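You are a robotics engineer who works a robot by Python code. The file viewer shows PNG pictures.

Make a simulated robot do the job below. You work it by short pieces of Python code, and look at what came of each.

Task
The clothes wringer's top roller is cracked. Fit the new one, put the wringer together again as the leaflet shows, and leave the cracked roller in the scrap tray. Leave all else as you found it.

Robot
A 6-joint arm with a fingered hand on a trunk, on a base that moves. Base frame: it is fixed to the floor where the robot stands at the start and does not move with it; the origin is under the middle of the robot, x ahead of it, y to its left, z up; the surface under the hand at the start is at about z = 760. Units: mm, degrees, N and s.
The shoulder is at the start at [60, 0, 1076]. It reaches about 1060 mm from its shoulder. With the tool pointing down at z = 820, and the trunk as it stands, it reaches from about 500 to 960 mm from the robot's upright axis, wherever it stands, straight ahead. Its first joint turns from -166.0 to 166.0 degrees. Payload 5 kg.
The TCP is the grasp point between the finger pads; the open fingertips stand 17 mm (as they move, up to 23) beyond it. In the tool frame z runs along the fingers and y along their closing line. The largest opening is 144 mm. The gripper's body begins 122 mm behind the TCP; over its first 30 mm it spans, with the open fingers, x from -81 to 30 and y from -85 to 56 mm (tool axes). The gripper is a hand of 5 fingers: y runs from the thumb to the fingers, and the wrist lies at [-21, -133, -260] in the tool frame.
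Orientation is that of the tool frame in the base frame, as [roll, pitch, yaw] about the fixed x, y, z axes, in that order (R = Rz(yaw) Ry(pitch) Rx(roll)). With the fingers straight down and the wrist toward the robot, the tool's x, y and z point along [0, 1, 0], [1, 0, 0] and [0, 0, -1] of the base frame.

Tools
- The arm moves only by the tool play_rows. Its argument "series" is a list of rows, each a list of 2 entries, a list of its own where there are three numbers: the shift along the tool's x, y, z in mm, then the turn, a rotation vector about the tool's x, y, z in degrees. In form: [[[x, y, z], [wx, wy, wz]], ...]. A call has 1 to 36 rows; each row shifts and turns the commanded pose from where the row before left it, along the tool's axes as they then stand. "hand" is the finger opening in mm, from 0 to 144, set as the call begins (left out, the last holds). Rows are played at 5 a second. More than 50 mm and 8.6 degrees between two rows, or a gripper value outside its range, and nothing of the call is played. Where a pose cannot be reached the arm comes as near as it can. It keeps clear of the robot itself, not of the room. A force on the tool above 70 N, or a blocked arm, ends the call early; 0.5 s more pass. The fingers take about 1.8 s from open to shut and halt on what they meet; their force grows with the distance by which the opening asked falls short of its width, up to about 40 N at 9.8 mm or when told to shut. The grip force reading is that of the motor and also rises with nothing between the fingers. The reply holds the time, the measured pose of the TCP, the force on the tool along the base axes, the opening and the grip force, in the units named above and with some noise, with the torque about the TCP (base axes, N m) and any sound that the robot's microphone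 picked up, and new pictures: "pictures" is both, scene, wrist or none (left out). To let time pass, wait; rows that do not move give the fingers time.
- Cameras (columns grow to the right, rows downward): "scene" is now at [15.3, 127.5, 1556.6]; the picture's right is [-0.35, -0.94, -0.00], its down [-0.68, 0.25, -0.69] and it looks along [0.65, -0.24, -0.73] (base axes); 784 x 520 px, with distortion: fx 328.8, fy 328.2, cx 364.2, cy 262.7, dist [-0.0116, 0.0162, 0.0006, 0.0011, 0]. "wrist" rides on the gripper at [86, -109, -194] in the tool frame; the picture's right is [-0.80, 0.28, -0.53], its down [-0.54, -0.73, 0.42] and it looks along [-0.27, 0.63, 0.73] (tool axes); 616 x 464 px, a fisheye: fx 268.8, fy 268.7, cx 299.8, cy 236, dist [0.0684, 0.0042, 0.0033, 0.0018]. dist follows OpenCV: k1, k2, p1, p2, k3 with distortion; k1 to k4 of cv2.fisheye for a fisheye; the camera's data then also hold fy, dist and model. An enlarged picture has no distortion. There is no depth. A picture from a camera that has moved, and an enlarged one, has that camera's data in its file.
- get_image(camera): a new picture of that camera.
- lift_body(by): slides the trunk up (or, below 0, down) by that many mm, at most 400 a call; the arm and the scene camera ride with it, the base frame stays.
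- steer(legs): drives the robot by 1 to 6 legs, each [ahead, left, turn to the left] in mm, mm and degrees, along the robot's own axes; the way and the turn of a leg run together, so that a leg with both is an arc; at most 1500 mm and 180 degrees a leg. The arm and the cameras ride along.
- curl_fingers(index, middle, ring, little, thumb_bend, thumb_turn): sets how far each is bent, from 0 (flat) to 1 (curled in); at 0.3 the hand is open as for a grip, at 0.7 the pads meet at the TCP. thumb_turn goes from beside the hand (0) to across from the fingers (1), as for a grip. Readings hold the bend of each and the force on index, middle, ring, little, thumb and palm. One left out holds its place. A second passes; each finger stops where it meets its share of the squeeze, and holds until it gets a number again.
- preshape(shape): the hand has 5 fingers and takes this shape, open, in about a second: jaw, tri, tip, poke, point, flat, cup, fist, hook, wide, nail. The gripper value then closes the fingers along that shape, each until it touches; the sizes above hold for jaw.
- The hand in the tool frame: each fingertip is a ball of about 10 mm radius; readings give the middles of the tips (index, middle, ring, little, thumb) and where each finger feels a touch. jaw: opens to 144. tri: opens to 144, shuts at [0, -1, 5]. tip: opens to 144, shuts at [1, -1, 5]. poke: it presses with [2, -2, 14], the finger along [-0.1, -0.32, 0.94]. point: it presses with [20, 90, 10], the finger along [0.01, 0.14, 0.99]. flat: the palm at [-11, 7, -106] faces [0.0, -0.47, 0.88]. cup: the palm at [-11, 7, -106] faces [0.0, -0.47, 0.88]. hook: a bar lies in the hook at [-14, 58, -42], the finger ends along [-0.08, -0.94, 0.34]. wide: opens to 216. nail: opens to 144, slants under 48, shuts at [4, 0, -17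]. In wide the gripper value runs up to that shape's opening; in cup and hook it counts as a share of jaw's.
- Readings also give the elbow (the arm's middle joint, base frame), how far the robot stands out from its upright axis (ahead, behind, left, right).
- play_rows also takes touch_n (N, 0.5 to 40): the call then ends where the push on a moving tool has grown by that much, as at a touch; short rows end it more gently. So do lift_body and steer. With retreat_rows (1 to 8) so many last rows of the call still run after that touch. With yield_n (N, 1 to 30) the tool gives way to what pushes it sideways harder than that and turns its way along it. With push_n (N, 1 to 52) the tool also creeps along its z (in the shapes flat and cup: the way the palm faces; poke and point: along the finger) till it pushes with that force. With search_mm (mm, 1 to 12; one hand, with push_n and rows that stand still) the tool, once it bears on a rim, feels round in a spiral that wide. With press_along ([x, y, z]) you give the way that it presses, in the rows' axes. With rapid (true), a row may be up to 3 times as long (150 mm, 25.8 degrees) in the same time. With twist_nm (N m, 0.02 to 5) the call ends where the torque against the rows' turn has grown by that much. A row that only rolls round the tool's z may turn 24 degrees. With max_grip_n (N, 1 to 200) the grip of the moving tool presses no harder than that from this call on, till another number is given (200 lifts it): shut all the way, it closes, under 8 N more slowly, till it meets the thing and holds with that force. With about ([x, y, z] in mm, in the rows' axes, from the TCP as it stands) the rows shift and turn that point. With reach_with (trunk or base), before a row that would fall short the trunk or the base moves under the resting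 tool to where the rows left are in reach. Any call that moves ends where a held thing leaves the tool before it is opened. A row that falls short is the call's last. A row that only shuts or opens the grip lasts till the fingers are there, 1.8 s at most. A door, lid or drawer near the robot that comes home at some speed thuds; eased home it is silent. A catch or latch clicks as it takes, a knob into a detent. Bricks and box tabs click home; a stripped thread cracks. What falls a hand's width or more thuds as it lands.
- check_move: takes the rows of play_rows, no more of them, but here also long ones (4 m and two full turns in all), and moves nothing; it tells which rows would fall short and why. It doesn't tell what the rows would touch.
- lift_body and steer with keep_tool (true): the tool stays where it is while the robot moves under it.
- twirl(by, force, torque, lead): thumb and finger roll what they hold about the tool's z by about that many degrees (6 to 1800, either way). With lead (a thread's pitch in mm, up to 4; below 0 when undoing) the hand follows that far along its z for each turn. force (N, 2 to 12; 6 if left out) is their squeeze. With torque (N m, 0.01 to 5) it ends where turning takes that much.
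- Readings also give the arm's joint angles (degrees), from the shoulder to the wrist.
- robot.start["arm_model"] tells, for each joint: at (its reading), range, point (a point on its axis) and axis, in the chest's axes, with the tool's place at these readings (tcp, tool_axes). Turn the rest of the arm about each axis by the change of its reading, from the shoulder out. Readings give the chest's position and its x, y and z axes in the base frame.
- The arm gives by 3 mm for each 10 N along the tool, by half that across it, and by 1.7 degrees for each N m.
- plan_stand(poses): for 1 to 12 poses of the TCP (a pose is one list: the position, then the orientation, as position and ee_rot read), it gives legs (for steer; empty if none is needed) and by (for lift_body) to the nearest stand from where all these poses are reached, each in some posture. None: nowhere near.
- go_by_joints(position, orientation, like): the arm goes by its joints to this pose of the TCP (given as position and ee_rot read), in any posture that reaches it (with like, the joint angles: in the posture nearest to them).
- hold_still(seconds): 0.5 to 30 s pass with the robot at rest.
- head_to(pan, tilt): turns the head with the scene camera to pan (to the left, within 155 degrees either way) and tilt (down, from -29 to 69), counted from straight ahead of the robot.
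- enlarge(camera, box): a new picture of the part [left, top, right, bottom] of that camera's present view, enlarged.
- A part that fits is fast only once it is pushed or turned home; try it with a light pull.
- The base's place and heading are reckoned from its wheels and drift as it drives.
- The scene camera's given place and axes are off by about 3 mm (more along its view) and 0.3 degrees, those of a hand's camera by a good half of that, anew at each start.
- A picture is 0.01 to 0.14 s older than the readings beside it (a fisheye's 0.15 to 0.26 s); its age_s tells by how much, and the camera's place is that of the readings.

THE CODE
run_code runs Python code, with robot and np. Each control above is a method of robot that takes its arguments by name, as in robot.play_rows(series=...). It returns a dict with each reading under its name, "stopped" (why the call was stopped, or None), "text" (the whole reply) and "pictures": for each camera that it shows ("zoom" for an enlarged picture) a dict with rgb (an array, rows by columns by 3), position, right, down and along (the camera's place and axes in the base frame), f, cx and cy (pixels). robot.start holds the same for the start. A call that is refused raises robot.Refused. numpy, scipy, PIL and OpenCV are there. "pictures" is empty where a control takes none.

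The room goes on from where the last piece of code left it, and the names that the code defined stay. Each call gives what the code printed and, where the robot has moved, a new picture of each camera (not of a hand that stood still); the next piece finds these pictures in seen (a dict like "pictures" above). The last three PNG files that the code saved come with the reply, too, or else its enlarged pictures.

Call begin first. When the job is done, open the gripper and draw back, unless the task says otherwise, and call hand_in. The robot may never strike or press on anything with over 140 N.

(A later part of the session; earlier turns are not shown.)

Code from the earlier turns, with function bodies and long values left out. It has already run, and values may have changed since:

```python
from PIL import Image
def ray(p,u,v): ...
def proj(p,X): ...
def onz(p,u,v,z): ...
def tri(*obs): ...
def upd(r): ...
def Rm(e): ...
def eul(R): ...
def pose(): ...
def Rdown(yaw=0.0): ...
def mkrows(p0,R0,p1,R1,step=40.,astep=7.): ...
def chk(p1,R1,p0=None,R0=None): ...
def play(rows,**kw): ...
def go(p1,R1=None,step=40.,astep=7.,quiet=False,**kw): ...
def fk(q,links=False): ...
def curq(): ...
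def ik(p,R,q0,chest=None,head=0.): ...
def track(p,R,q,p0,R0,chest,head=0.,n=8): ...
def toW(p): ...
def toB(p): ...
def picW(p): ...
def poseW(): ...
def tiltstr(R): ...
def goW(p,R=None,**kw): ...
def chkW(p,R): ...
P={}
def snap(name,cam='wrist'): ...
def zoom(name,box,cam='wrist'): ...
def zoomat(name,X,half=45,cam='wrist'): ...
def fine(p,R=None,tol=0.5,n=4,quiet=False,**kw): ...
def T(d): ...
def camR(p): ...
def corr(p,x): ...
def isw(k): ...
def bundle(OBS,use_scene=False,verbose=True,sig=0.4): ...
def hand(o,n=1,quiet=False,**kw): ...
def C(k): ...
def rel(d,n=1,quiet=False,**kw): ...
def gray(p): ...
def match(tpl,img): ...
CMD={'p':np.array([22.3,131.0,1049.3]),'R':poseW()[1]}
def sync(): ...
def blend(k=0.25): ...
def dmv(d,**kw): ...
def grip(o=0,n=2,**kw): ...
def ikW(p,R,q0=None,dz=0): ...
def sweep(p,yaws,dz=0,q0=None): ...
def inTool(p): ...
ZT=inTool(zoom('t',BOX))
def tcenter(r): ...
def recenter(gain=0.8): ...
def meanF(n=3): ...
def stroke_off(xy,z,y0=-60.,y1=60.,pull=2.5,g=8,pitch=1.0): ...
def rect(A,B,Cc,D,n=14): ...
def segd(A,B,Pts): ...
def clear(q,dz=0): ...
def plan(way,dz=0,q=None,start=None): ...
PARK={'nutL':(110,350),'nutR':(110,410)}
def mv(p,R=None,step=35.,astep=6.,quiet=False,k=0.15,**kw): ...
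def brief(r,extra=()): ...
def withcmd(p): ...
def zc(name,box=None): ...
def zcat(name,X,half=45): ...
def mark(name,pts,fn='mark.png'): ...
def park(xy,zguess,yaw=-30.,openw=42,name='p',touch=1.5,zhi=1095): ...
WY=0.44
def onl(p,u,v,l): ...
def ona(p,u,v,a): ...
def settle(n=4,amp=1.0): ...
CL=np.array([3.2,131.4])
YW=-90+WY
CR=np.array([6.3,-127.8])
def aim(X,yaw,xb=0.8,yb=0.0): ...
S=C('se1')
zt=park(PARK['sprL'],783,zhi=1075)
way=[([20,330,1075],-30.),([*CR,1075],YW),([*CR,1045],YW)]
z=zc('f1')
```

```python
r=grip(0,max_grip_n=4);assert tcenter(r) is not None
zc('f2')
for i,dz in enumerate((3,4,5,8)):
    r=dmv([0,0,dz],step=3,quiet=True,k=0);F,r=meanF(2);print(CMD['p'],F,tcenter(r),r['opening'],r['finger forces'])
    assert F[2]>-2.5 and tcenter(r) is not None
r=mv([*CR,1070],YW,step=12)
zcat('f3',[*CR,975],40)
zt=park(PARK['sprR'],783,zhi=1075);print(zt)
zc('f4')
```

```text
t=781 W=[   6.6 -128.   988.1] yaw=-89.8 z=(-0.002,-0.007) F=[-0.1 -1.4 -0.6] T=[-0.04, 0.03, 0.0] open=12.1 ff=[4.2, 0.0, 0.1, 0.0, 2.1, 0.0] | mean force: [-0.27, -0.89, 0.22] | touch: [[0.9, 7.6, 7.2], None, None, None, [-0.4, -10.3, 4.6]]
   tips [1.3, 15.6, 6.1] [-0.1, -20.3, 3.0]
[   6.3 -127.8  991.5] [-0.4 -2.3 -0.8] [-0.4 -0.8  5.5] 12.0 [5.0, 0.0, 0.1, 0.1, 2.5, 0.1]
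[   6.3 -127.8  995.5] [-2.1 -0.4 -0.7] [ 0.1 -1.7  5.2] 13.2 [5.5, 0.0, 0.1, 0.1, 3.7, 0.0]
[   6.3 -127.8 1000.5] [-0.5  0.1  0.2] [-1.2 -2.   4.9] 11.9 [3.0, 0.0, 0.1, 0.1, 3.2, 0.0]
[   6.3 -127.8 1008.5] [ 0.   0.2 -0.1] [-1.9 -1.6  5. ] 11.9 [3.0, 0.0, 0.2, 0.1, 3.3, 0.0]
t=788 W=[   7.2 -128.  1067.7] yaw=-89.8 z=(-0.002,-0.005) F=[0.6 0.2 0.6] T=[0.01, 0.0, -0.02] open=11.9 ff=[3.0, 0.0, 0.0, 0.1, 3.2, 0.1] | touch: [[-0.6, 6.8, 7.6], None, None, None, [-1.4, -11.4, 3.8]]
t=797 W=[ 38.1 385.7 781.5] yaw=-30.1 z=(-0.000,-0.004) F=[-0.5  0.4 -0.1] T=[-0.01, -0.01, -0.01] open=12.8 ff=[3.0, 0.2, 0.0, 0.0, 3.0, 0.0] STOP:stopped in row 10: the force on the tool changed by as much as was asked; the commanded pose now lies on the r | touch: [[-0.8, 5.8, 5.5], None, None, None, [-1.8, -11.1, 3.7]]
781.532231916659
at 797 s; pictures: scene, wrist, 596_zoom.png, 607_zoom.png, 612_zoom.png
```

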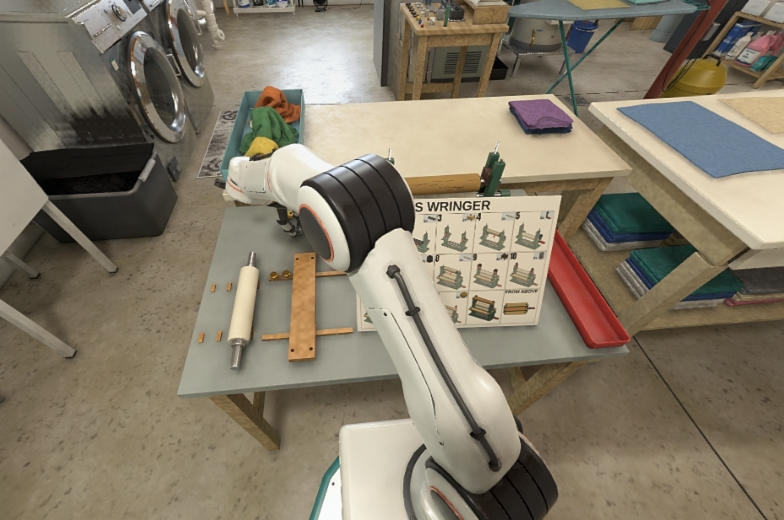

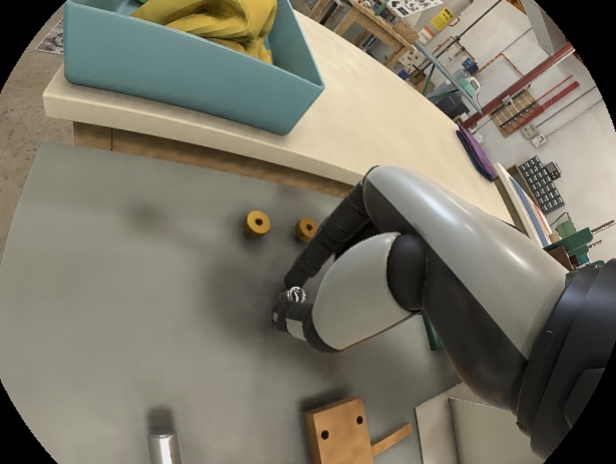

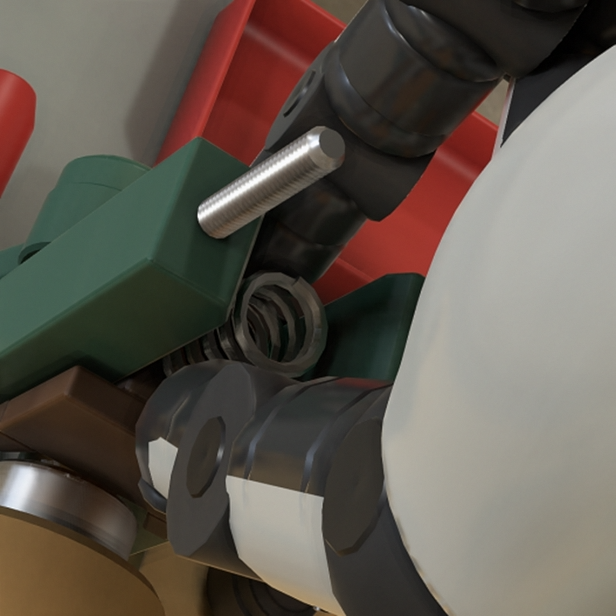

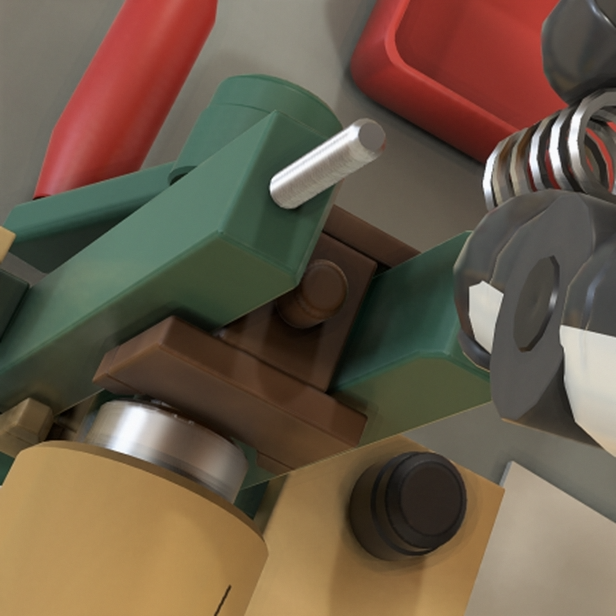

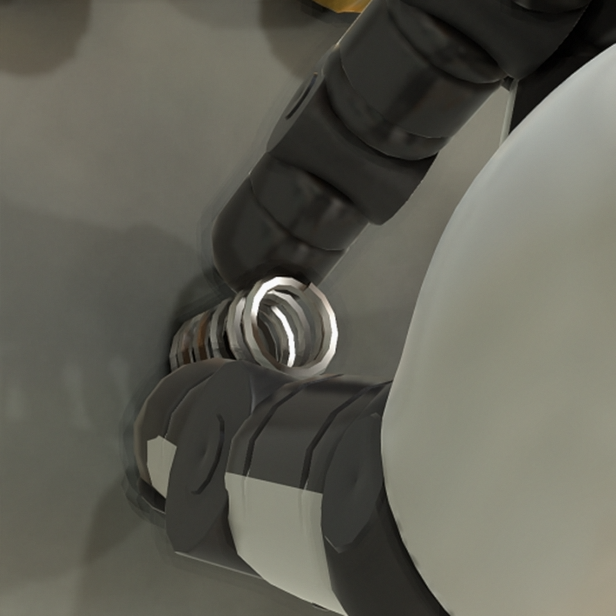

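```python
hand(20,2,quiet=True);hand(40,2,quiet=True)
zc('f5')
r=mv([*CMD['p'][:2],840],-30.,step=10)
zcat('f6',[40,357,775],55)
r=mv([20,330,1075],-30.,quiet=True)
r=mv([20,60,1075],0.,quiet=True)
r=mv([30,30,1030],0.,quiet=True);settle()
zcat('g1',[3,115,960],45)
r=mv([60,40,990],0.,quiet=True,step=10,touch_n=3);brief(r)
zcat('g2',[3,115,960],45)
```

```text
t=806 W=[ 36.8 387.5 840.1] yaw=-30.1 z=(-0.000,-0.004) F=[0.1 0.7 0.2] T=[0.0, -0.01, -0.02] open=35.2 ff=[0.0, 0.1, 0.0, 0.0, 0.1, 0.1]
  settle [-0.9  0.1  0.6] [0.0, -0.1, 0.2]
t=815 W=[ 61.6  40.5 991.4] yaw=0.4 z=(-0.003,-0.002) F=[0.8 0.1 0. ] T=[0.0, -0.01, 0.01] open=35.2 ff=[0.1, 0.0, 0.0, 0.1, 0.1, 0.0]
at 815 s; pictures: scene, wrist, 619_zoom.png, 629_zoom.png, 632_zoom.png
```

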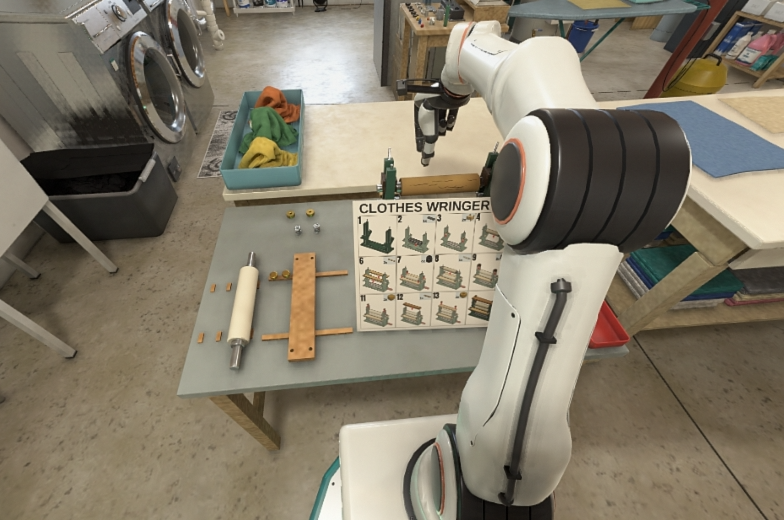

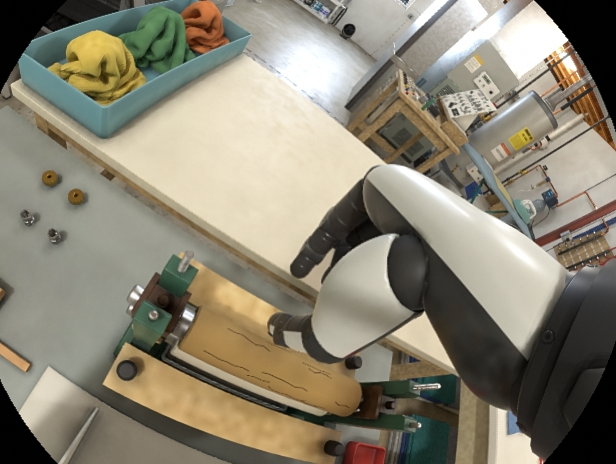

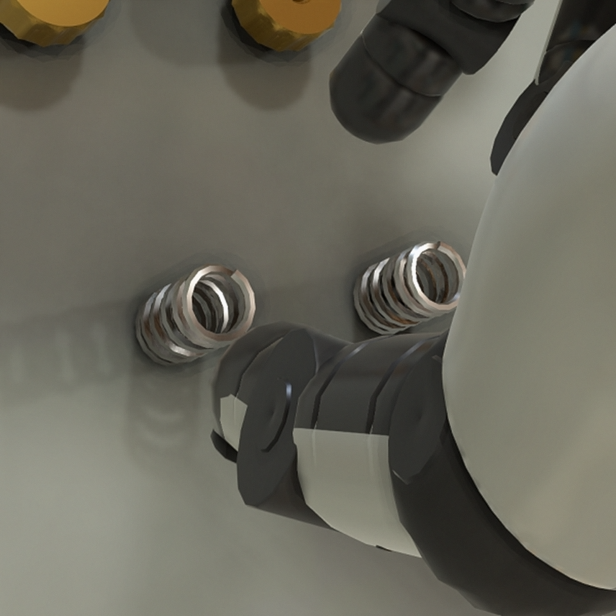

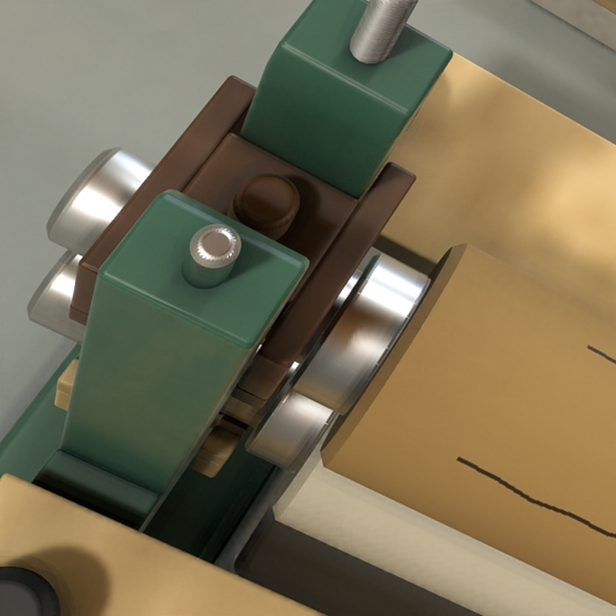

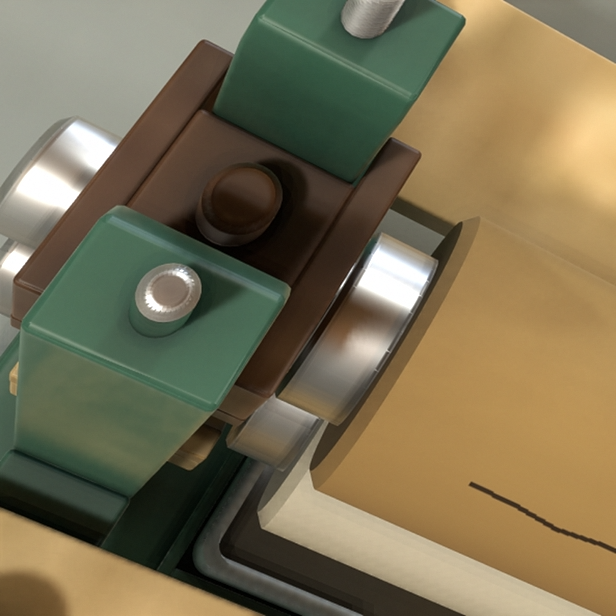

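```python
print('springs',onz(P['f6'],220,306,784),onz(P['f6'],436,277,784))
O3={'blk out rear':dict(g1=(231,76),g2=(201,40),c1=(110,396)),
'blk in rear':dict(g1=(416,176),g2=(421,154)),
'blk in front':dict(g1=(287,371),g2=(268,399)),
'blk out front':dict(g1=(80,260),g2=(15,283)),
'peg':dict(g1=(267,199),g2=(243,197),e5=(322,279)),
'pin':dict(g1=(215,243),g2=(169,289)),
'crack':dict(g1=(459,459),g2=(471,484)),
}
for n,d in O3.items(): print(n,*T(d))
p=P['g2']
for n,uv in dict(bor=(201,40),bir=(421,154),bif=(268,399),bof=(15,283),blkin2=(390,138)).items(): print(n,onz(p,*uv,966.5))
# silhouettes of roller: tangent distance from axis
def tang(p,u,v,a0=3.2,z0=931.6):
    o,d=ray(p,u,v);d2=np.array([d[0],d[2]]);d2/=np.linalg.norm(d2);w=np.array([a0-o[0],z0-o[2]]);t=(w@d2)/np.linalg.norm([d[0],d[2]])
    return d2[0]*w[1]-d2[1]*w[0],o+d*t
for k,uv in (('g2',(479,218)),('g2',(316,489)),('g2',(461,220)),('g1',(468,244)),('g1',(326,469)),('g2',(384,232)),('g2',(280,392)),('g2',(78,117)),('g1',(119,147))): print(k,uv,*tang(P[k],*uv))
print('lower shaft',onl(P['a6'],108,578,161),onl(P['a6'],175,505,161))
```

```text
springs [ 36.6 382.2 784. ] [ 40.6 328.2 784. ]
blk out rear [ 20.9 147.9 968.7] [0.4 0.3 0.1]
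blk in rear [ 21.8 114.2 967.3] [0.4 0.4]
blk in front [-14.1 113.6 960.9] [0.2 0.2]
blk out front [-16.4 146.9 974.1] [0. 0.]
peg [  3.2 130.9 976.8] [0.2 0.3 0.1]
pin [ -17.   130.7 1012.7] [0.2 0.2]
crack [-10.2  80.5 943.6] [0.4 0.4]
bor [ 21.5 148.4 966.5]
bir [ 21.8 114.4 966.5]
bif [-15.1 114.2 966.5]
bof [-15.3 147.7 966.5]
blkin2 [ 21.7 119.4 966.5]
g2 (479, 218) -23.910400067444805 [ 26.1  99.4 938.6]
g2 (316, 489) 20.855645672763398 [-17.5  99.  929.1]
g2 (461, 220) -22.356484880871264 [ 24.6 101.8 938. ]
g1 (468, 244) -24.334563332824715 [ 26.   98.6 940.1]
g1 (326, 469) 21.089280845488553 [-17.4  98.  927.3]
g2 (384, 232) -15.429331800135131 [ 18.1 111.2 935.6]
g2 (280, 392) 11.256747973348737 [ -7.9 111.3 929.8]
g2 (78, 117) -10.334430541500943 [ 13.2 158.8 934.1]
g1 (119, 147) -10.495641100277908 [ 13.2 158.9 934.8]
lower shaft [  2.6 161.  887.2] [  1.7 161.  934.3]
at 815 s; pictures: none, as the robot has not moved
```

```python
r=mv([30,60,1085],0.,quiet=True)
r=mv([-60,230,1085],90.,quiet=True)
ims=[]
def sview(n):
    z=zoomat(n,[-60,230,1090],22,'scene');ims.append(z['rgb']);return z
r=hand(34,3);sview('sn0')
r=upd(robot.preshape(shape='nail'));brief(r,['fingertips'])
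for o in (46,34,24):
    r=hand(o,3);sview('sn%d'%o)
im=np.vstack([np.hstack(ims[:2]),np.hstack(ims[2:])]);Image.fromarray(im).save('nail.png')
```

```text
t=820 W=[ -59.6  228.9 1086.4] yaw=90.1 z=(0.000,-0.002) F=[-0.5  0.7  0.1] T=[0.03, -0.0, 0.01] open=31.9 ff=[0.0, 0.0, 0.0, 0.0, 0.0, 0.0] | mean force: [-0.04, 0.1, 0.06] | fingertips: [[0.3, 27.1, 6.1], [-12.3, -5.2, -66.7], [-34.8, -9.2, -79.4], [-50.5, -12.6, -88.1], [0.2, -28.8, 4.1]]
t=821 W=[ -59.5  228.6 1086.4] yaw=90.1 z=(0.000,-0.002) F=[-0.6 -1.3  0.1] T=[0.0, 0.03, -0.02] open=135.2 ff=[0.1, 0.1, 0.0, 0.0, 0.0, 0.1] | fingertips: [[0.0, 76.0, 5.5], [-12.3, -5.2, -66.7], [-34.8, -9.2, -79.4], [-50.5, -12.6, -88.1], [0.0, -79.6, 4.3]]
t=824 W=[ -59.5  228.7 1086.4] yaw=90.1 z=(0.000,-0.002) F=[ 0.7 -0.1 -0.2] T=[0.01, 0.02, -0.01] open=44.4 ff=[0.1, 0.0, 0.1, 0.1, 0.0, 0.0] | mean force: [-0.09, -0.18, 0.01] | fingertips: [[1.4, 33.4, -15.3], [-12.3, -5.2, -66.7], [-34.8, -9.2, -79.4], [-51.5, -11.1, -87.9], [1.4, -33.7, -17.7]]
t=825 W=[ -59.5  228.6 1086.4] yaw=90.1 z=(0.000,-0.002) F=[-0.3 -0.3  0.3] T=[0.02, 0.01, -0.01] open=35.2 ff=[0.0, 0.0, 0.1, 0.1, 0.1, 0.0] | mean force: [0.05, -0.2, 0.07] | fingertips: [[3.5, 28.4, -15.9], [-12.3, -5.2, -66.7], [-34.8, -9.2, -79.4], [-51.5, -11.1, -87.9], [3.0, -28.7, -17.6]]
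t=827 W=[ -59.5  228.6 1086.4] yaw=90.1 z=(0.000,-0.002) F=[-0.5 -0.   0.7] T=[0.02, 0.0, -0.02] open=24.5 ff=[0.0, 0.1, 0.0, 0.1, 0.1, 0.1] | mean force: [-0.01, 0.04, -0.16] | fingertips: [[2.3, 23.7, -15.4], [-12.3, -5.2, -66.7], [-35.0, -10.5, -78.4], [-51.9, -11.8, -87.7], [3.8, -23.9, -18.1]]
at 827 s; pictures: scene, wrist, nail.png
```

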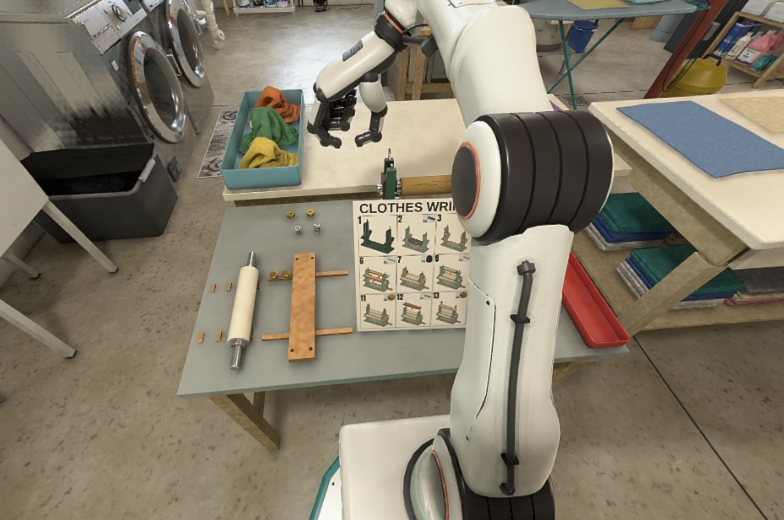

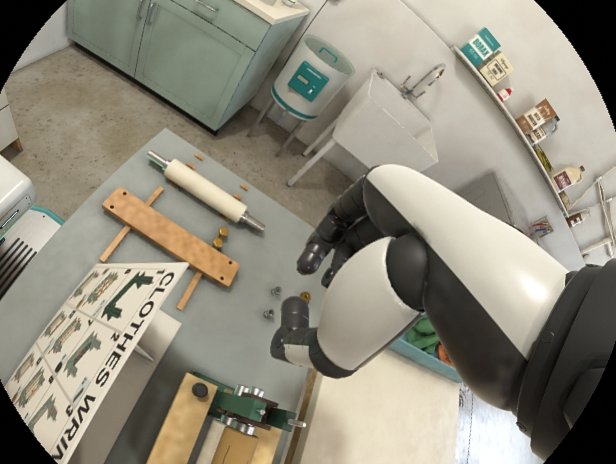

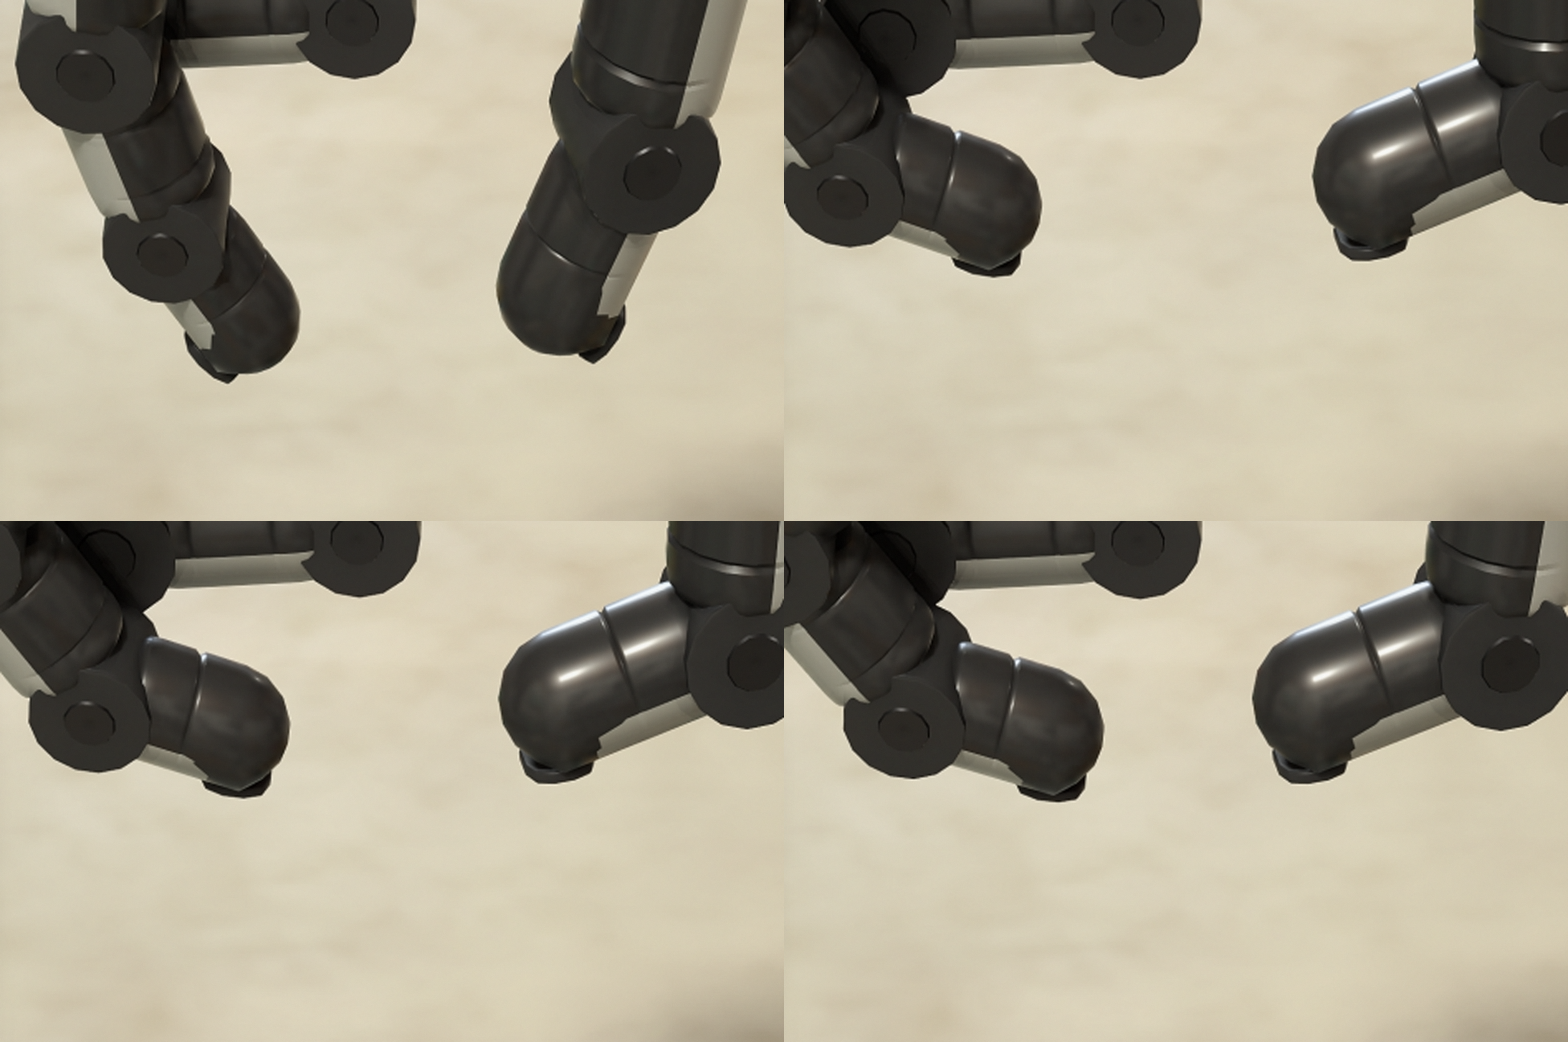

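```python
q90=curq()
for dz in (0,100,200):
    print('dz',dz)
    q=q90
    for p in ([3,131,1075],[5,0,1075],[5,-128,1075],[5,-128,1040],[5,-128,970],[-208,-314,1080],[-208,-314,950],[-208,-314,790]):
        q,e=ikW(p,90.4,q,dz);print('   ',p,q,round(e,1),clear(q,dz)['leaf'])
```

```text
dz 0
    [3, 131, 1075] [   9.2   42.3   35.7  -11.1  133.2 -139.3] 0.0 (156, 'thumb')
    [5, 0, 1075] [  20.1   55.6   12.6  -34.   164.  -166.8] 11.0 (127, 'fore')
    [5, -128, 1075] [  29.8   54.3   16.6  -30.8  158.3 -172. ] 49.6 (129, 'thumb')
    [5, -128, 1040] [  29.6   56.7   16.7  -30.2  156.7 -172. ] 37.7 (123, 'thumb')
    [5, -128, 970] [  29.4   62.4   15.6  -28.8  153.5 -172. ] 17.1 (86, 'fore')
    [-208, -314, 1080] [  48.7   30.5   55.2  -24.5  135.1 -172. ] 103.3 (79, 'palm')
    [-208, -314, 950] [  48.6   36.3   62.8  -20.3  123.6 -172. ] 72.6 (18, 'palm')
    [-208, -314, 790] [  49.    47.1   67.   -14.1  109.  -172. ] 48.8 (53, 'palm')
dz 100
    [3, 131, 1075] [   9.2   37.8   57.1   -0.1  112.  -137. ] 0.0 (156, 'thumb')
    [5, 0, 1075] [  20.    46.9   42.2  -10.9  128.9 -152. ] 0.0 (162, 'thumb')
    [5, -128, 1075] [  29.4   62.    15.7  -28.9  153.7 -172. ] 18.4 (153, 'thumb')
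    [5, -128, 1040] [  29.3   65.3   14.5  -28.3  152.3 -172. ] 9.7 (145, 'thumb')
    [5, -128, 970] [  29.2   65.1   24.7  -18.5  137.1 -165.9] 0.0 (137, 'cam')
    [-208, -314, 1080] [  48.6   34.7   61.3  -21.4  126.4 -172. ] 78.7 (94, 'palm')
    [-208, -314, 950] [  48.8   42.5   66.2  -16.4  114.4 -172. ] 56.1 (28, 'palm')
    [-208, -314, 790] [  49.2   56.1   65.8  -10.5  100.9 -172. ] 40.5 (56, 'palm')
dz 200
    [3, 131, 1075] [   9.2   39.9   67.7    7.1   97.9 -137.9] 0.0 (156, 'thumb')
    [5, 0, 1075] [  20.    47.1   55.7   -1.9  111.5 -150. ] 0.0 (162, 'thumb')
    [5, -128, 1075] [  29.2   65.5   23.3  -19.5  138.7 -166.5] 0.0 (167, 'thumb')
    [5, -128, 1040] [  29.2   64.1   30.7  -14.2  129.7 -163.7] 0.0 (152, 'thumb')
    [5, -128, 970] [  29.2   65.9   37.2   -8.2  118.5 -161.4] 0.0 (137, 'cam')
    [-208, -314, 1080] [  48.8   40.5   65.4  -17.6  117.2 -172. ] 60.4 (106, 'palm')
    [-208, -314, 950] [  49.1   50.5   66.9  -12.6  105.6 -172. ] 45.0 (35, 'palm')
    [-208, -314, 790] [  49.3   67.    60.9   -7.8   94.6 -172. ] 35.9 (57, 'palm')
at 827 s; pictures: none, as the robot has not moved
```

```python
r=upd(robot.preshape(shape='tri'));hand(43,3)
r=mv([-20,200,1085],0.,quiet=True)
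r=mv([*CL,1075],YW,quiet=True);r=mv([*CL,1050],YW,quiet=True);settle()
r=mv([*CL,1000],YW,step=8,touch_n=3,k=0)
z=zc('h1');print(proj(z,[*CL,976.5]),proj(z,[*(CL+[20,0]),1030.5]))
```

```text
t=830 W=[ -59.5  228.6 1086.4] yaw=90.1 z=(0.000,-0.002) F=[-0.1 -0.3  0.8] T=[0.02, 0.03, 0.02] open=41.9 ff=[0.0, 0.0, 0.0, 0.0, 0.0, 0.0] | mean force: [-0.06, 0.0, -0.01] | fingertips: [[11.7, 30.5, 5.0], [-13.1, 32.1, 5.9], [-35.2, -9.9, -78.5], [-51.9, -11.8, -87.7], [0.5, -32.8, 4.5]]
  settle [0.6 0.1 0.1] [0.1, -0.05, 0.14]
t=842 W=[   3.9  131.3 1000.3] yaw=-89.1 z=(-0.002,-0.000) F=[ 0.8  0.4 -0.2] T=[-0.01, -0.02, 0.01] open=42.2 ff=[0.0, 0.0, 0.0, 0.0, 0.1, 0.1]
[196.  350.6] [271.7 173.3]
at 842 s; pictures: scene, wrist, 661_zoom.png
```

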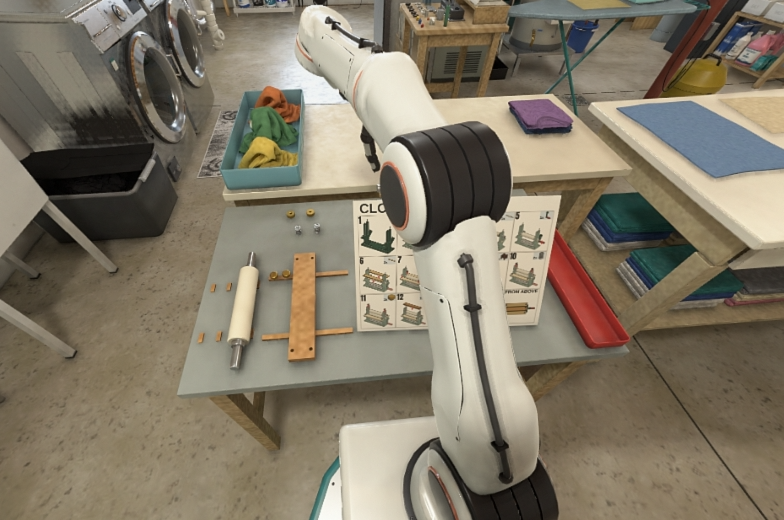

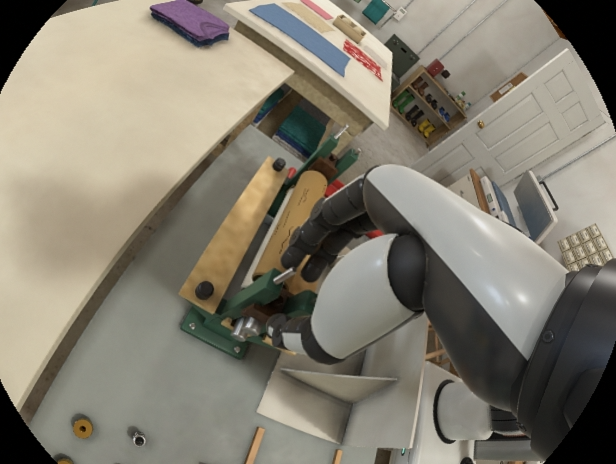

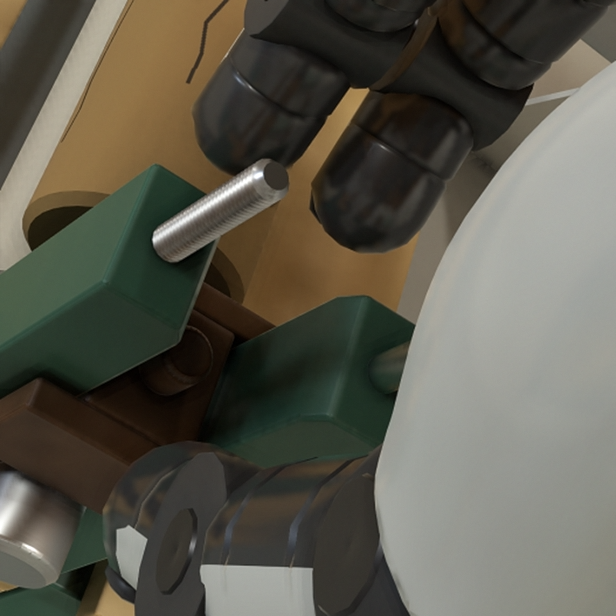

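```python
r=mv([CL[0],CL[1]+2,980],YW,step=5,touch_n=3,k=0)
r=mv([CL[0],CL[1]+2,964],YW,step=0.8,touch_n=2,k=0)
print(CMD['p'])
zc('h2',[215,215,345,345])
```

```text
t=843 W=[  3.7 134.6 979.5] yaw=-89.1 z=(-0.000,0.000) F=[ 0.4 -0.7 -0.3] T=[0.0, 0.0, -0.01] open=42.2 ff=[0.0, 0.0, 0.1, 0.1, 0.0, 0.0]
t=847 W=[  3.5 133.  969.9] yaw=-89.1 z=(-0.000,0.000) F=[-1.6  0.8  0.8] T=[-0.02, 0.01, 0.01] open=41.1 ff=[1.4, 0.0, 0.0, 0.0, 0.0, 0.0] STOP:stopped in row 16: the force on the tool changed by as much as was asked; the commanded pose now lies on the r | touch: [[6.9, 34.5, 17.2], None, None, None, None]
[  3.2 133.4 969.9]
at 847 s; pictures: scene, wrist, 665_zoom.png
```

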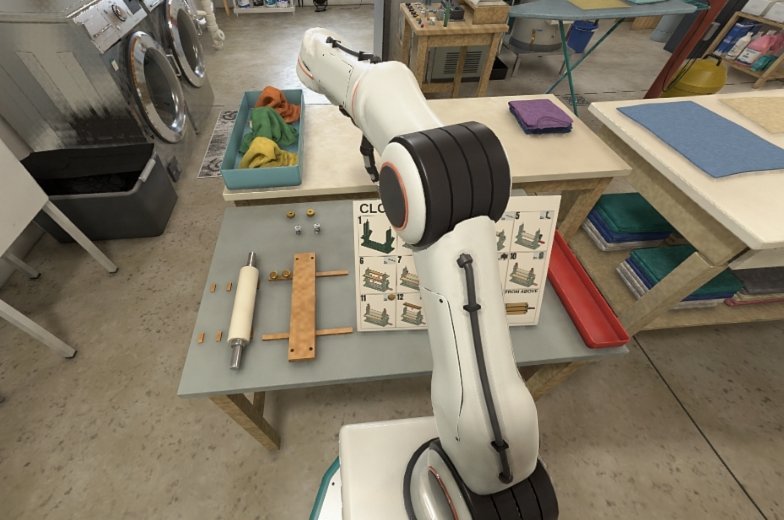

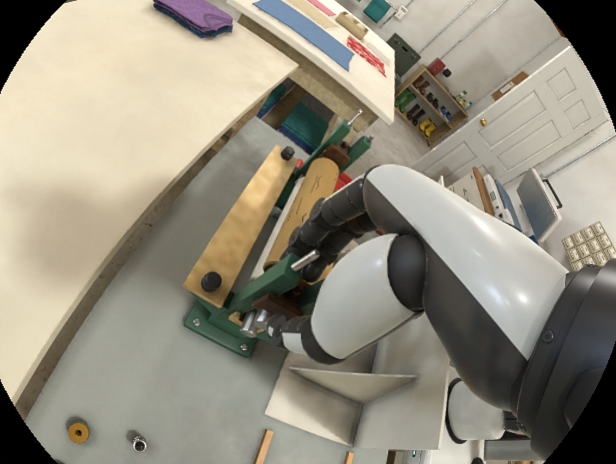

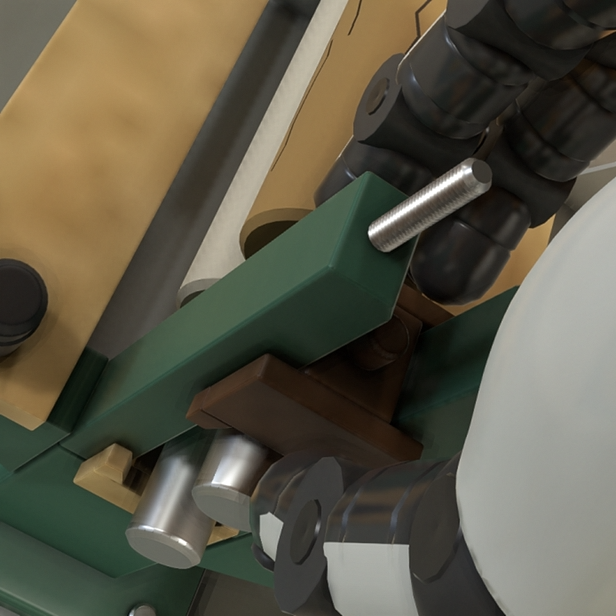

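```python
r=grip(0,3,max_grip_n=8)
BB=[215,215,345,345]
zc('h3',BB)
print(r['fingertips'])
```

```text
t=849 W=[  2.9 132.1 969.3] yaw=-89.1 z=(-0.000,0.000) F=[ 0.6 -2.4 -0.1] T=[-0.06, -0.02, 0.05] open=30.8 ff=[5.0, 4.1, 0.1, 0.0, 6.4, 0.0] | mean force: [-0.46, -1.84, 0.65] | touch: [[11.9, 18.0, 6.8], [-11.5, 17.7, 6.2], None, None, [0.2, -16.3, 4.2]]
   tips [12.2, 25.7, 5.7] [0.6, -26.3, 4.2]
[[12.2, 25.7, 5.7], [-11.6, 25.2, 5.9], [-35.1, -9.4, -90.2], [-52.5, -8.7, -98.8], [0.6, -26.3, 4.2]]
at 849 s; pictures: scene, wrist, 668_zoom.png
```

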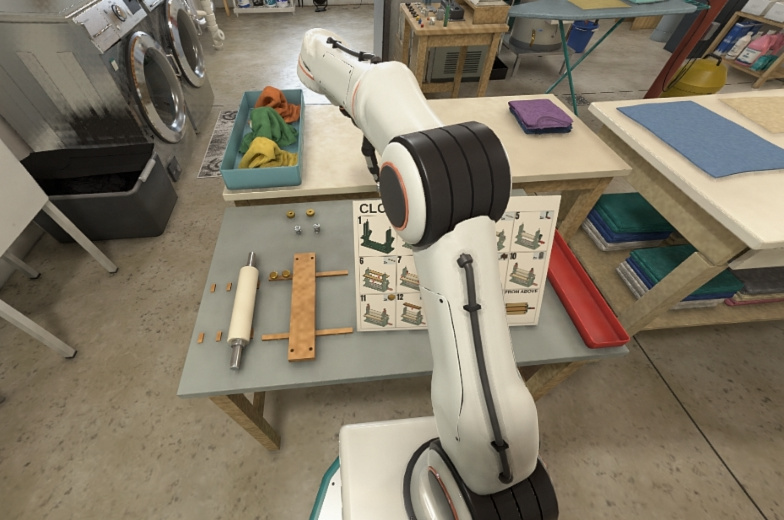

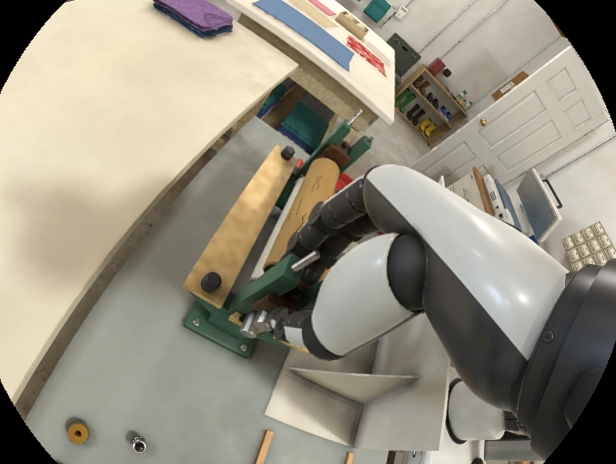

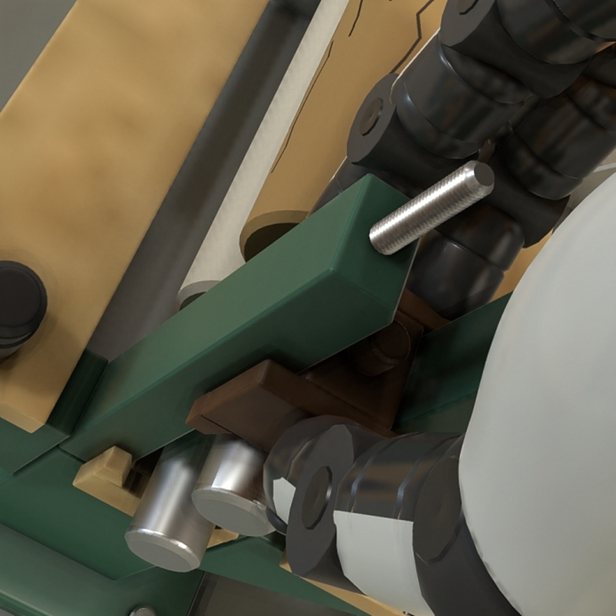

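```python
r=dmv([0,-1,0],k=0,quiet=True)
def lift(steps,lim=-4.,adapt=True,names=None):
    for i,dz in enumerate(steps):
        r=dmv([0,0,dz],step=4,quiet=True,k=0);F,r=meanF(3)
        print(CMD['p'],poseW()[0],F,r['opening'],r['finger forces'],r.get('touch'))
        if F[2]<lim: print('too much force');return False
        if adapt and np.linalg.norm(F[:2])>1.5: dmv([*np.clip(F[:2]*0.25,-0.8,0.8),0],k=0,quiet=True)
    return True
ok=lift((3,5,8,12,14,14))
zc('h4',BB)
```

```text
[  3.2 132.4 972.9] [  1.4 132.2 971.3] [ 0.1 -2.7 -0.6] 30.8 [4.9, 4.2, 0.0, 0.0, 6.3, 0.0] [[12.1, 17.6, 6.2], [-11.8, 18.5, 6.2], None, None, [0.2, -16.5, 3.9]]
[  3.2 131.7 977.9] [  2.7 131.9 976.4] [-0.  -2.4 -0.7] 31.2 [4.7, 4.2, 0.1, 0.0, 6.8, 0.1] [[12.3, 17.8, 6.0], [-11.6, 17.8, 4.5], None, None, [0.1, -16.9, 3.6]]
[  3.2 131.1 985.9] [  3.2 131.2 984.5] [ 0.5 -0.   0. ] 31.2 [3.9, 3.7, 0.0, 0.0, 7.6, 0.1] [[11.9, 17.7, 5.8], [-11.5, 17.6, 4.9], None, None, [0.5, -18.2, 4.3]]
[  3.2 131.1 997.9] [  1.7 131.7 996.9] [ 1.   0.4 -0.4] 31.2 [4.2, 3.5, 0.0, 0.0, 7.6, 0.0] [[12.4, 18.0, 6.0], [-11.3, 17.0, 4.6], None, None, [-0.9, -18.1, 3.9]]
[   3.2  131.1 1011.9] [   1.7  130.1 1011.9] [ 0.3 -0.1 -0. ] 31.2 [4.0, 3.6, 0.0, 0.0, 7.6, 0.1] [[12.0, 16.8, 6.5], [-12.1, 17.1, 4.4], None, None, [-0.2, -17.6, 3.9]]
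[   3.2  131.1 1025.9] [   2.6  130.8 1027. ] [ 0.1 -0.2 -0.2] 31.2 [4.0, 3.8, 0.1, 0.0, 7.6, 0.0] [[11.9, 17.4, 5.8], [-12.2, 16.8, 5.0], None, None, [0.2, -17.6, 3.5]]
at 859 s; pictures: scene, wrist, 685_zoom.png
```

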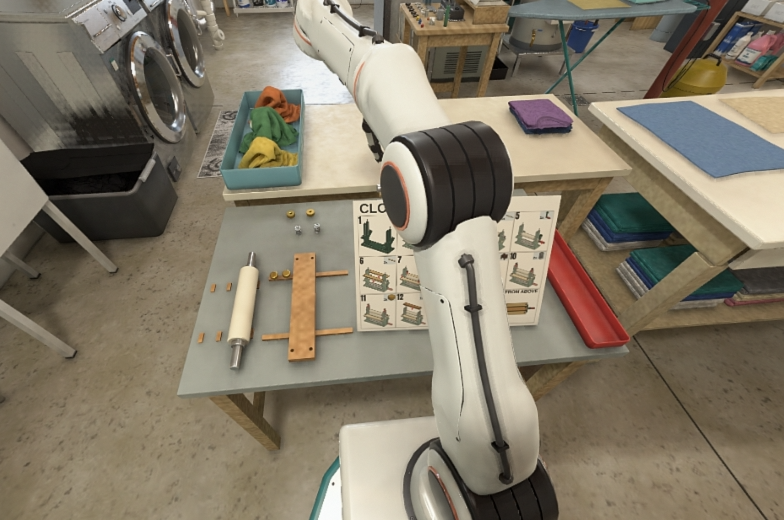

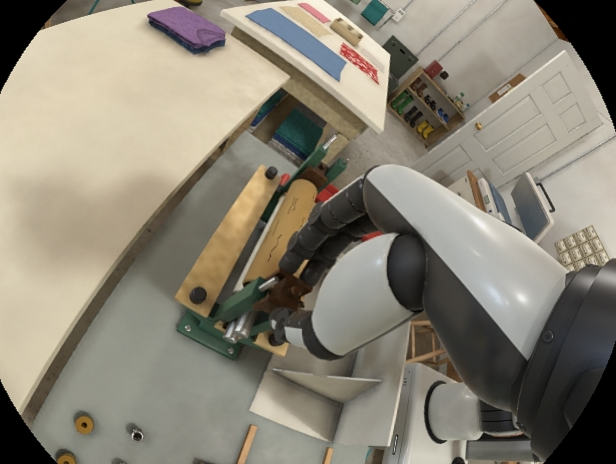

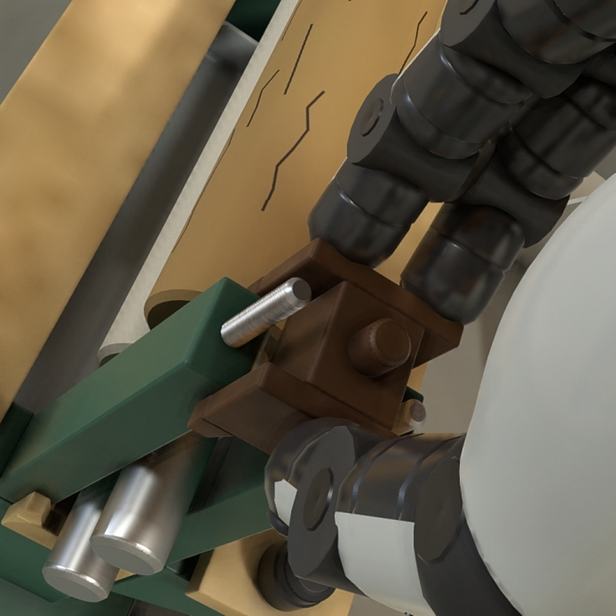

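```python
ok=lift((8,7));zc('h5',BB)
ok=lift((15,20));assert ok
PARK['blkL']=(30,455)
zt=park(PARK['blkL'],797,zhi=1078);print(zt)
zc('h6',BB)
```

```text
[   3.2  131.1 1033.9] [   1.8  129.5 1033.2] [-0.  -0.1 -0.4] 31.2 [4.1, 3.6, 0.1, 0.1, 7.8, 0.0] [[12.1, 17.2, 6.2], [-11.3, 17.2, 4.4], None, None, [0.2, -18.3, 4.2]]
[   3.2  131.1 1040.9] [   2.2  130.8 1040.8] [-0.   0.1 -0.2] 31.2 [3.9, 3.6, 0.0, 0.1, 7.7, 0.1] [[12.1, 16.7, 6.5], [-11.6, 17.9, 5.1], None, None, [-0.1, -17.7, 3.3]]
[   3.2  131.1 1055.9] [   2.4  132.9 1056.4] [ 0.1 -0.  -0.1] 31.2 [4.0, 3.7, 0.0, 0.1, 7.6, 0.0] [[11.9, 16.5, 6.5], [-11.7, 16.7, 4.8], None, None, [-0.3, -17.8, 3.6]]
[   3.2  131.1 1075.9] [   3.2  130.2 1074.2] [-0.1  0.2 -0.4] 31.2 [3.9, 3.7, 0.0, 0.0, 7.8, 0.0] [[11.6, 16.9, 6.2], [-12.3, 16.4, 4.8], None, None, [0.1, -17.8, 3.4]]
t=874 W=[ 27.8 453.7 796.7] yaw=-29.6 z=(-0.001,-0.002) F=[ 0.1 -0.3  0.7] T=[-0.04, -0.02, 0.03] open=29.8 ff=[3.7, 4.1, 0.0, 0.0, 7.7, 0.1] STOP:stopped in row 7: the force on the tool changed by as much as was asked; the commanded pose now lies on the ro | touch: [[12.9, 16.3, 5.7], [-13.0, 16.9, 6.0], None, None, [-0.3, -18.2, 3.8]]
796.791396284136
at 874 s; pictures: scene, wrist, 691_zoom.png, 700_zoom.png
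```

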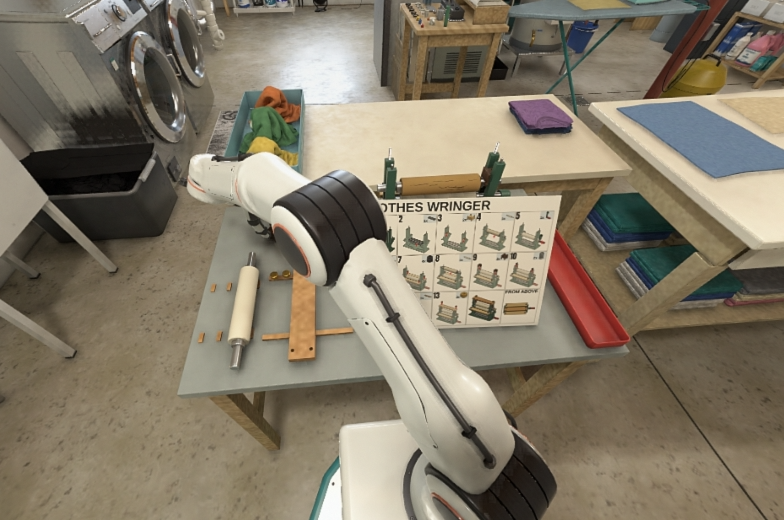

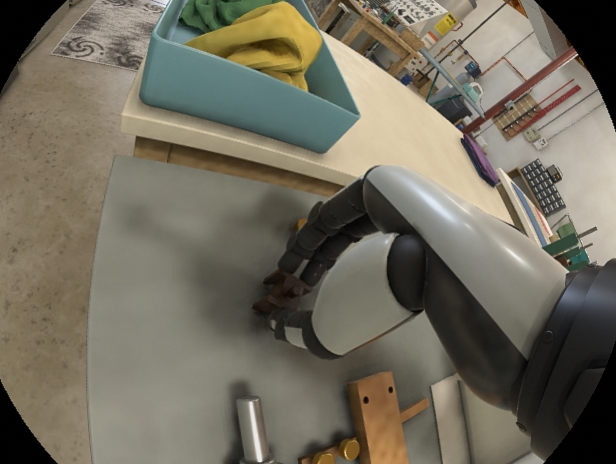

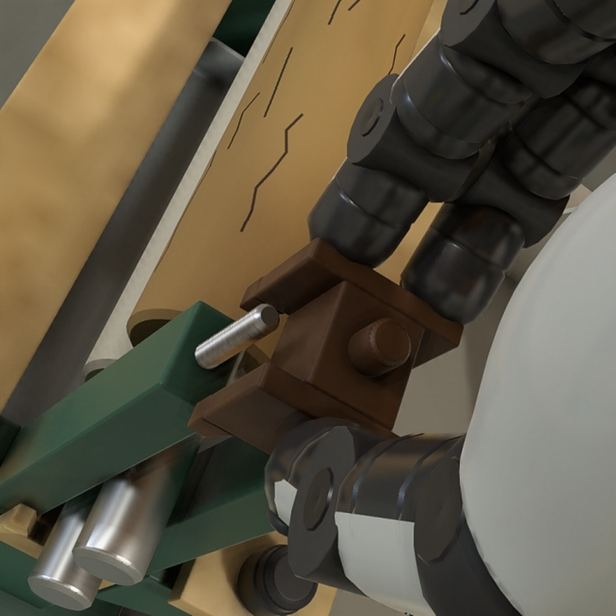

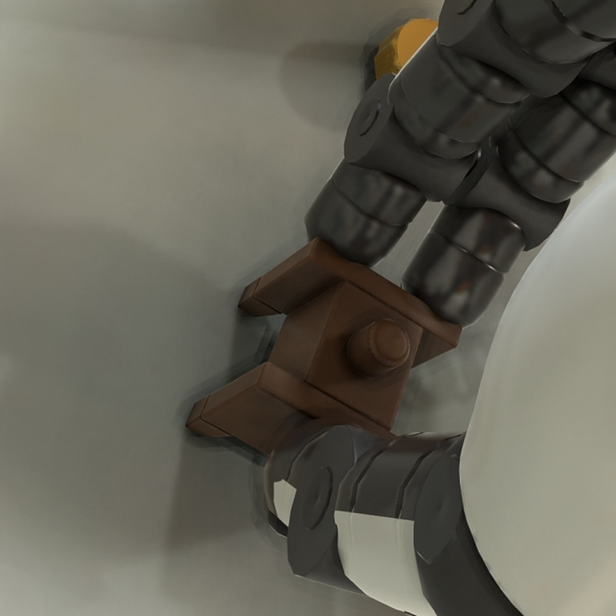

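```python
PARK['blkL']=CMD['p'].copy()
hand(38,2,quiet=True);hand(50,2,quiet=True)
zc('h7',BB)
r=mv([*CMD['p'][:2],860],-30.,step=10)
r=mv([20,330,1085],-30.,quiet=True)
r=mv([0,200,1100],10.,quiet=True)
hand(43,2,quiet=True)
r=upd(robot.lift_body(by=200,keep_tool=True));brief(r,['joint angles','chest position','trunk travel left (down, up)']);sync()
YP=90+WY
q=plan([([5,60,1085],60.),([*CR,1075],YP),([*CR,970],YP),([*CR,1075],YP),([0,200,1075],70.),([20,520,1040],60.),([20,530,797],60.)])
```

```text
t=878 W=[ 27.6 453.5 860.6] yaw=-29.6 z=(0.002,-0.001) F=[-0.2 -0.4  0. ] T=[0.0, -0.01, -0.01] open=46.2 ff=[0.0, 0.1, 0.0, 0.1, 0.0, 0.0]
t=887 W=[   0.5  199.4 1101.2] yaw=10.1 z=(0.001,-0.003) F=[0.2 0.7 0.8] T=[-0.02, 0.01, 0.01] open=43.0 ff=[0.1, 0.0, 0.1, 0.1, 0.0, 0.1] | joint angles: [-6.2, 12.5, 0.0, 103.7, -3.5, 31.0, -14.8] | chest position: [151.6, -32.6, 1171.5] | trunk travel left (down, up): [-583.0, 7.0]
[   5.   60. 1085.] yaw=60.0 [  16.2   29.6   82.    18.9   76.2 -114.1] err 0.0 minJ6 37 {'leaf': (131, 'thumb'), 'wr': (70, 'thumb'), 'bin': (387, 'palm')}
[   6.3 -127.8 1075. ] yaw=90.4 [  29.2   65.1   23.5  -19.7  139.  -166.6] err 0.0 minJ6 92 {'leaf': (152, 'thumb'), 'wr': (64, 'thumb'), 'bin': (473, 'palm')}
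[   6.3 -127.8  970. ] yaw=90.4 [  29.2   65.4   37.6   -8.3  118.6 -161.5] err 0.0 minJ6 119 {'leaf': (138, 'cam'), 'wr': (-20, 'palm'), 'bin': (525, 'palm')}
[   6.3 -127.8 1075. ] yaw=90.4 [  29.2   65.1   23.5  -19.7  139.  -166.6] err 0.0 minJ6 127 {'leaf': (148, 'thumb'), 'wr': (17, 'thumb'), 'bin': (542, 'palm')}
[   0.  200. 1075.] yaw=70.0 [   3.4   29.3   83.9   20.8   72.5 -111.8] err 0.0 minJ6 73 {'leaf': (137, 'thumb'), 'wr': (61, 'thumb'), 'bin': (342, 'palm')}
[  20.  520. 1040.] yaw=60.0 [-26.   42.2  68.4  17.7  48.3 -64.4] err 0.0 minJ6 48 {'leaf': (133, 'thumb'), 'wr': (67, 'thumb'), 'bin': (250, 'palm')}
[ 20. 530. 797.] yaw=60.0 [-26.7  63.2  67.7  42.9  29.3 -82.3] err 0.0 minJ6 29 {'leaf': (118, 'fore2'), 'wr': (176, 'fore2'), 'bin': (138, 'palm')}
at 887 s; pictures: scene, wrist, 704_zoom.png
```

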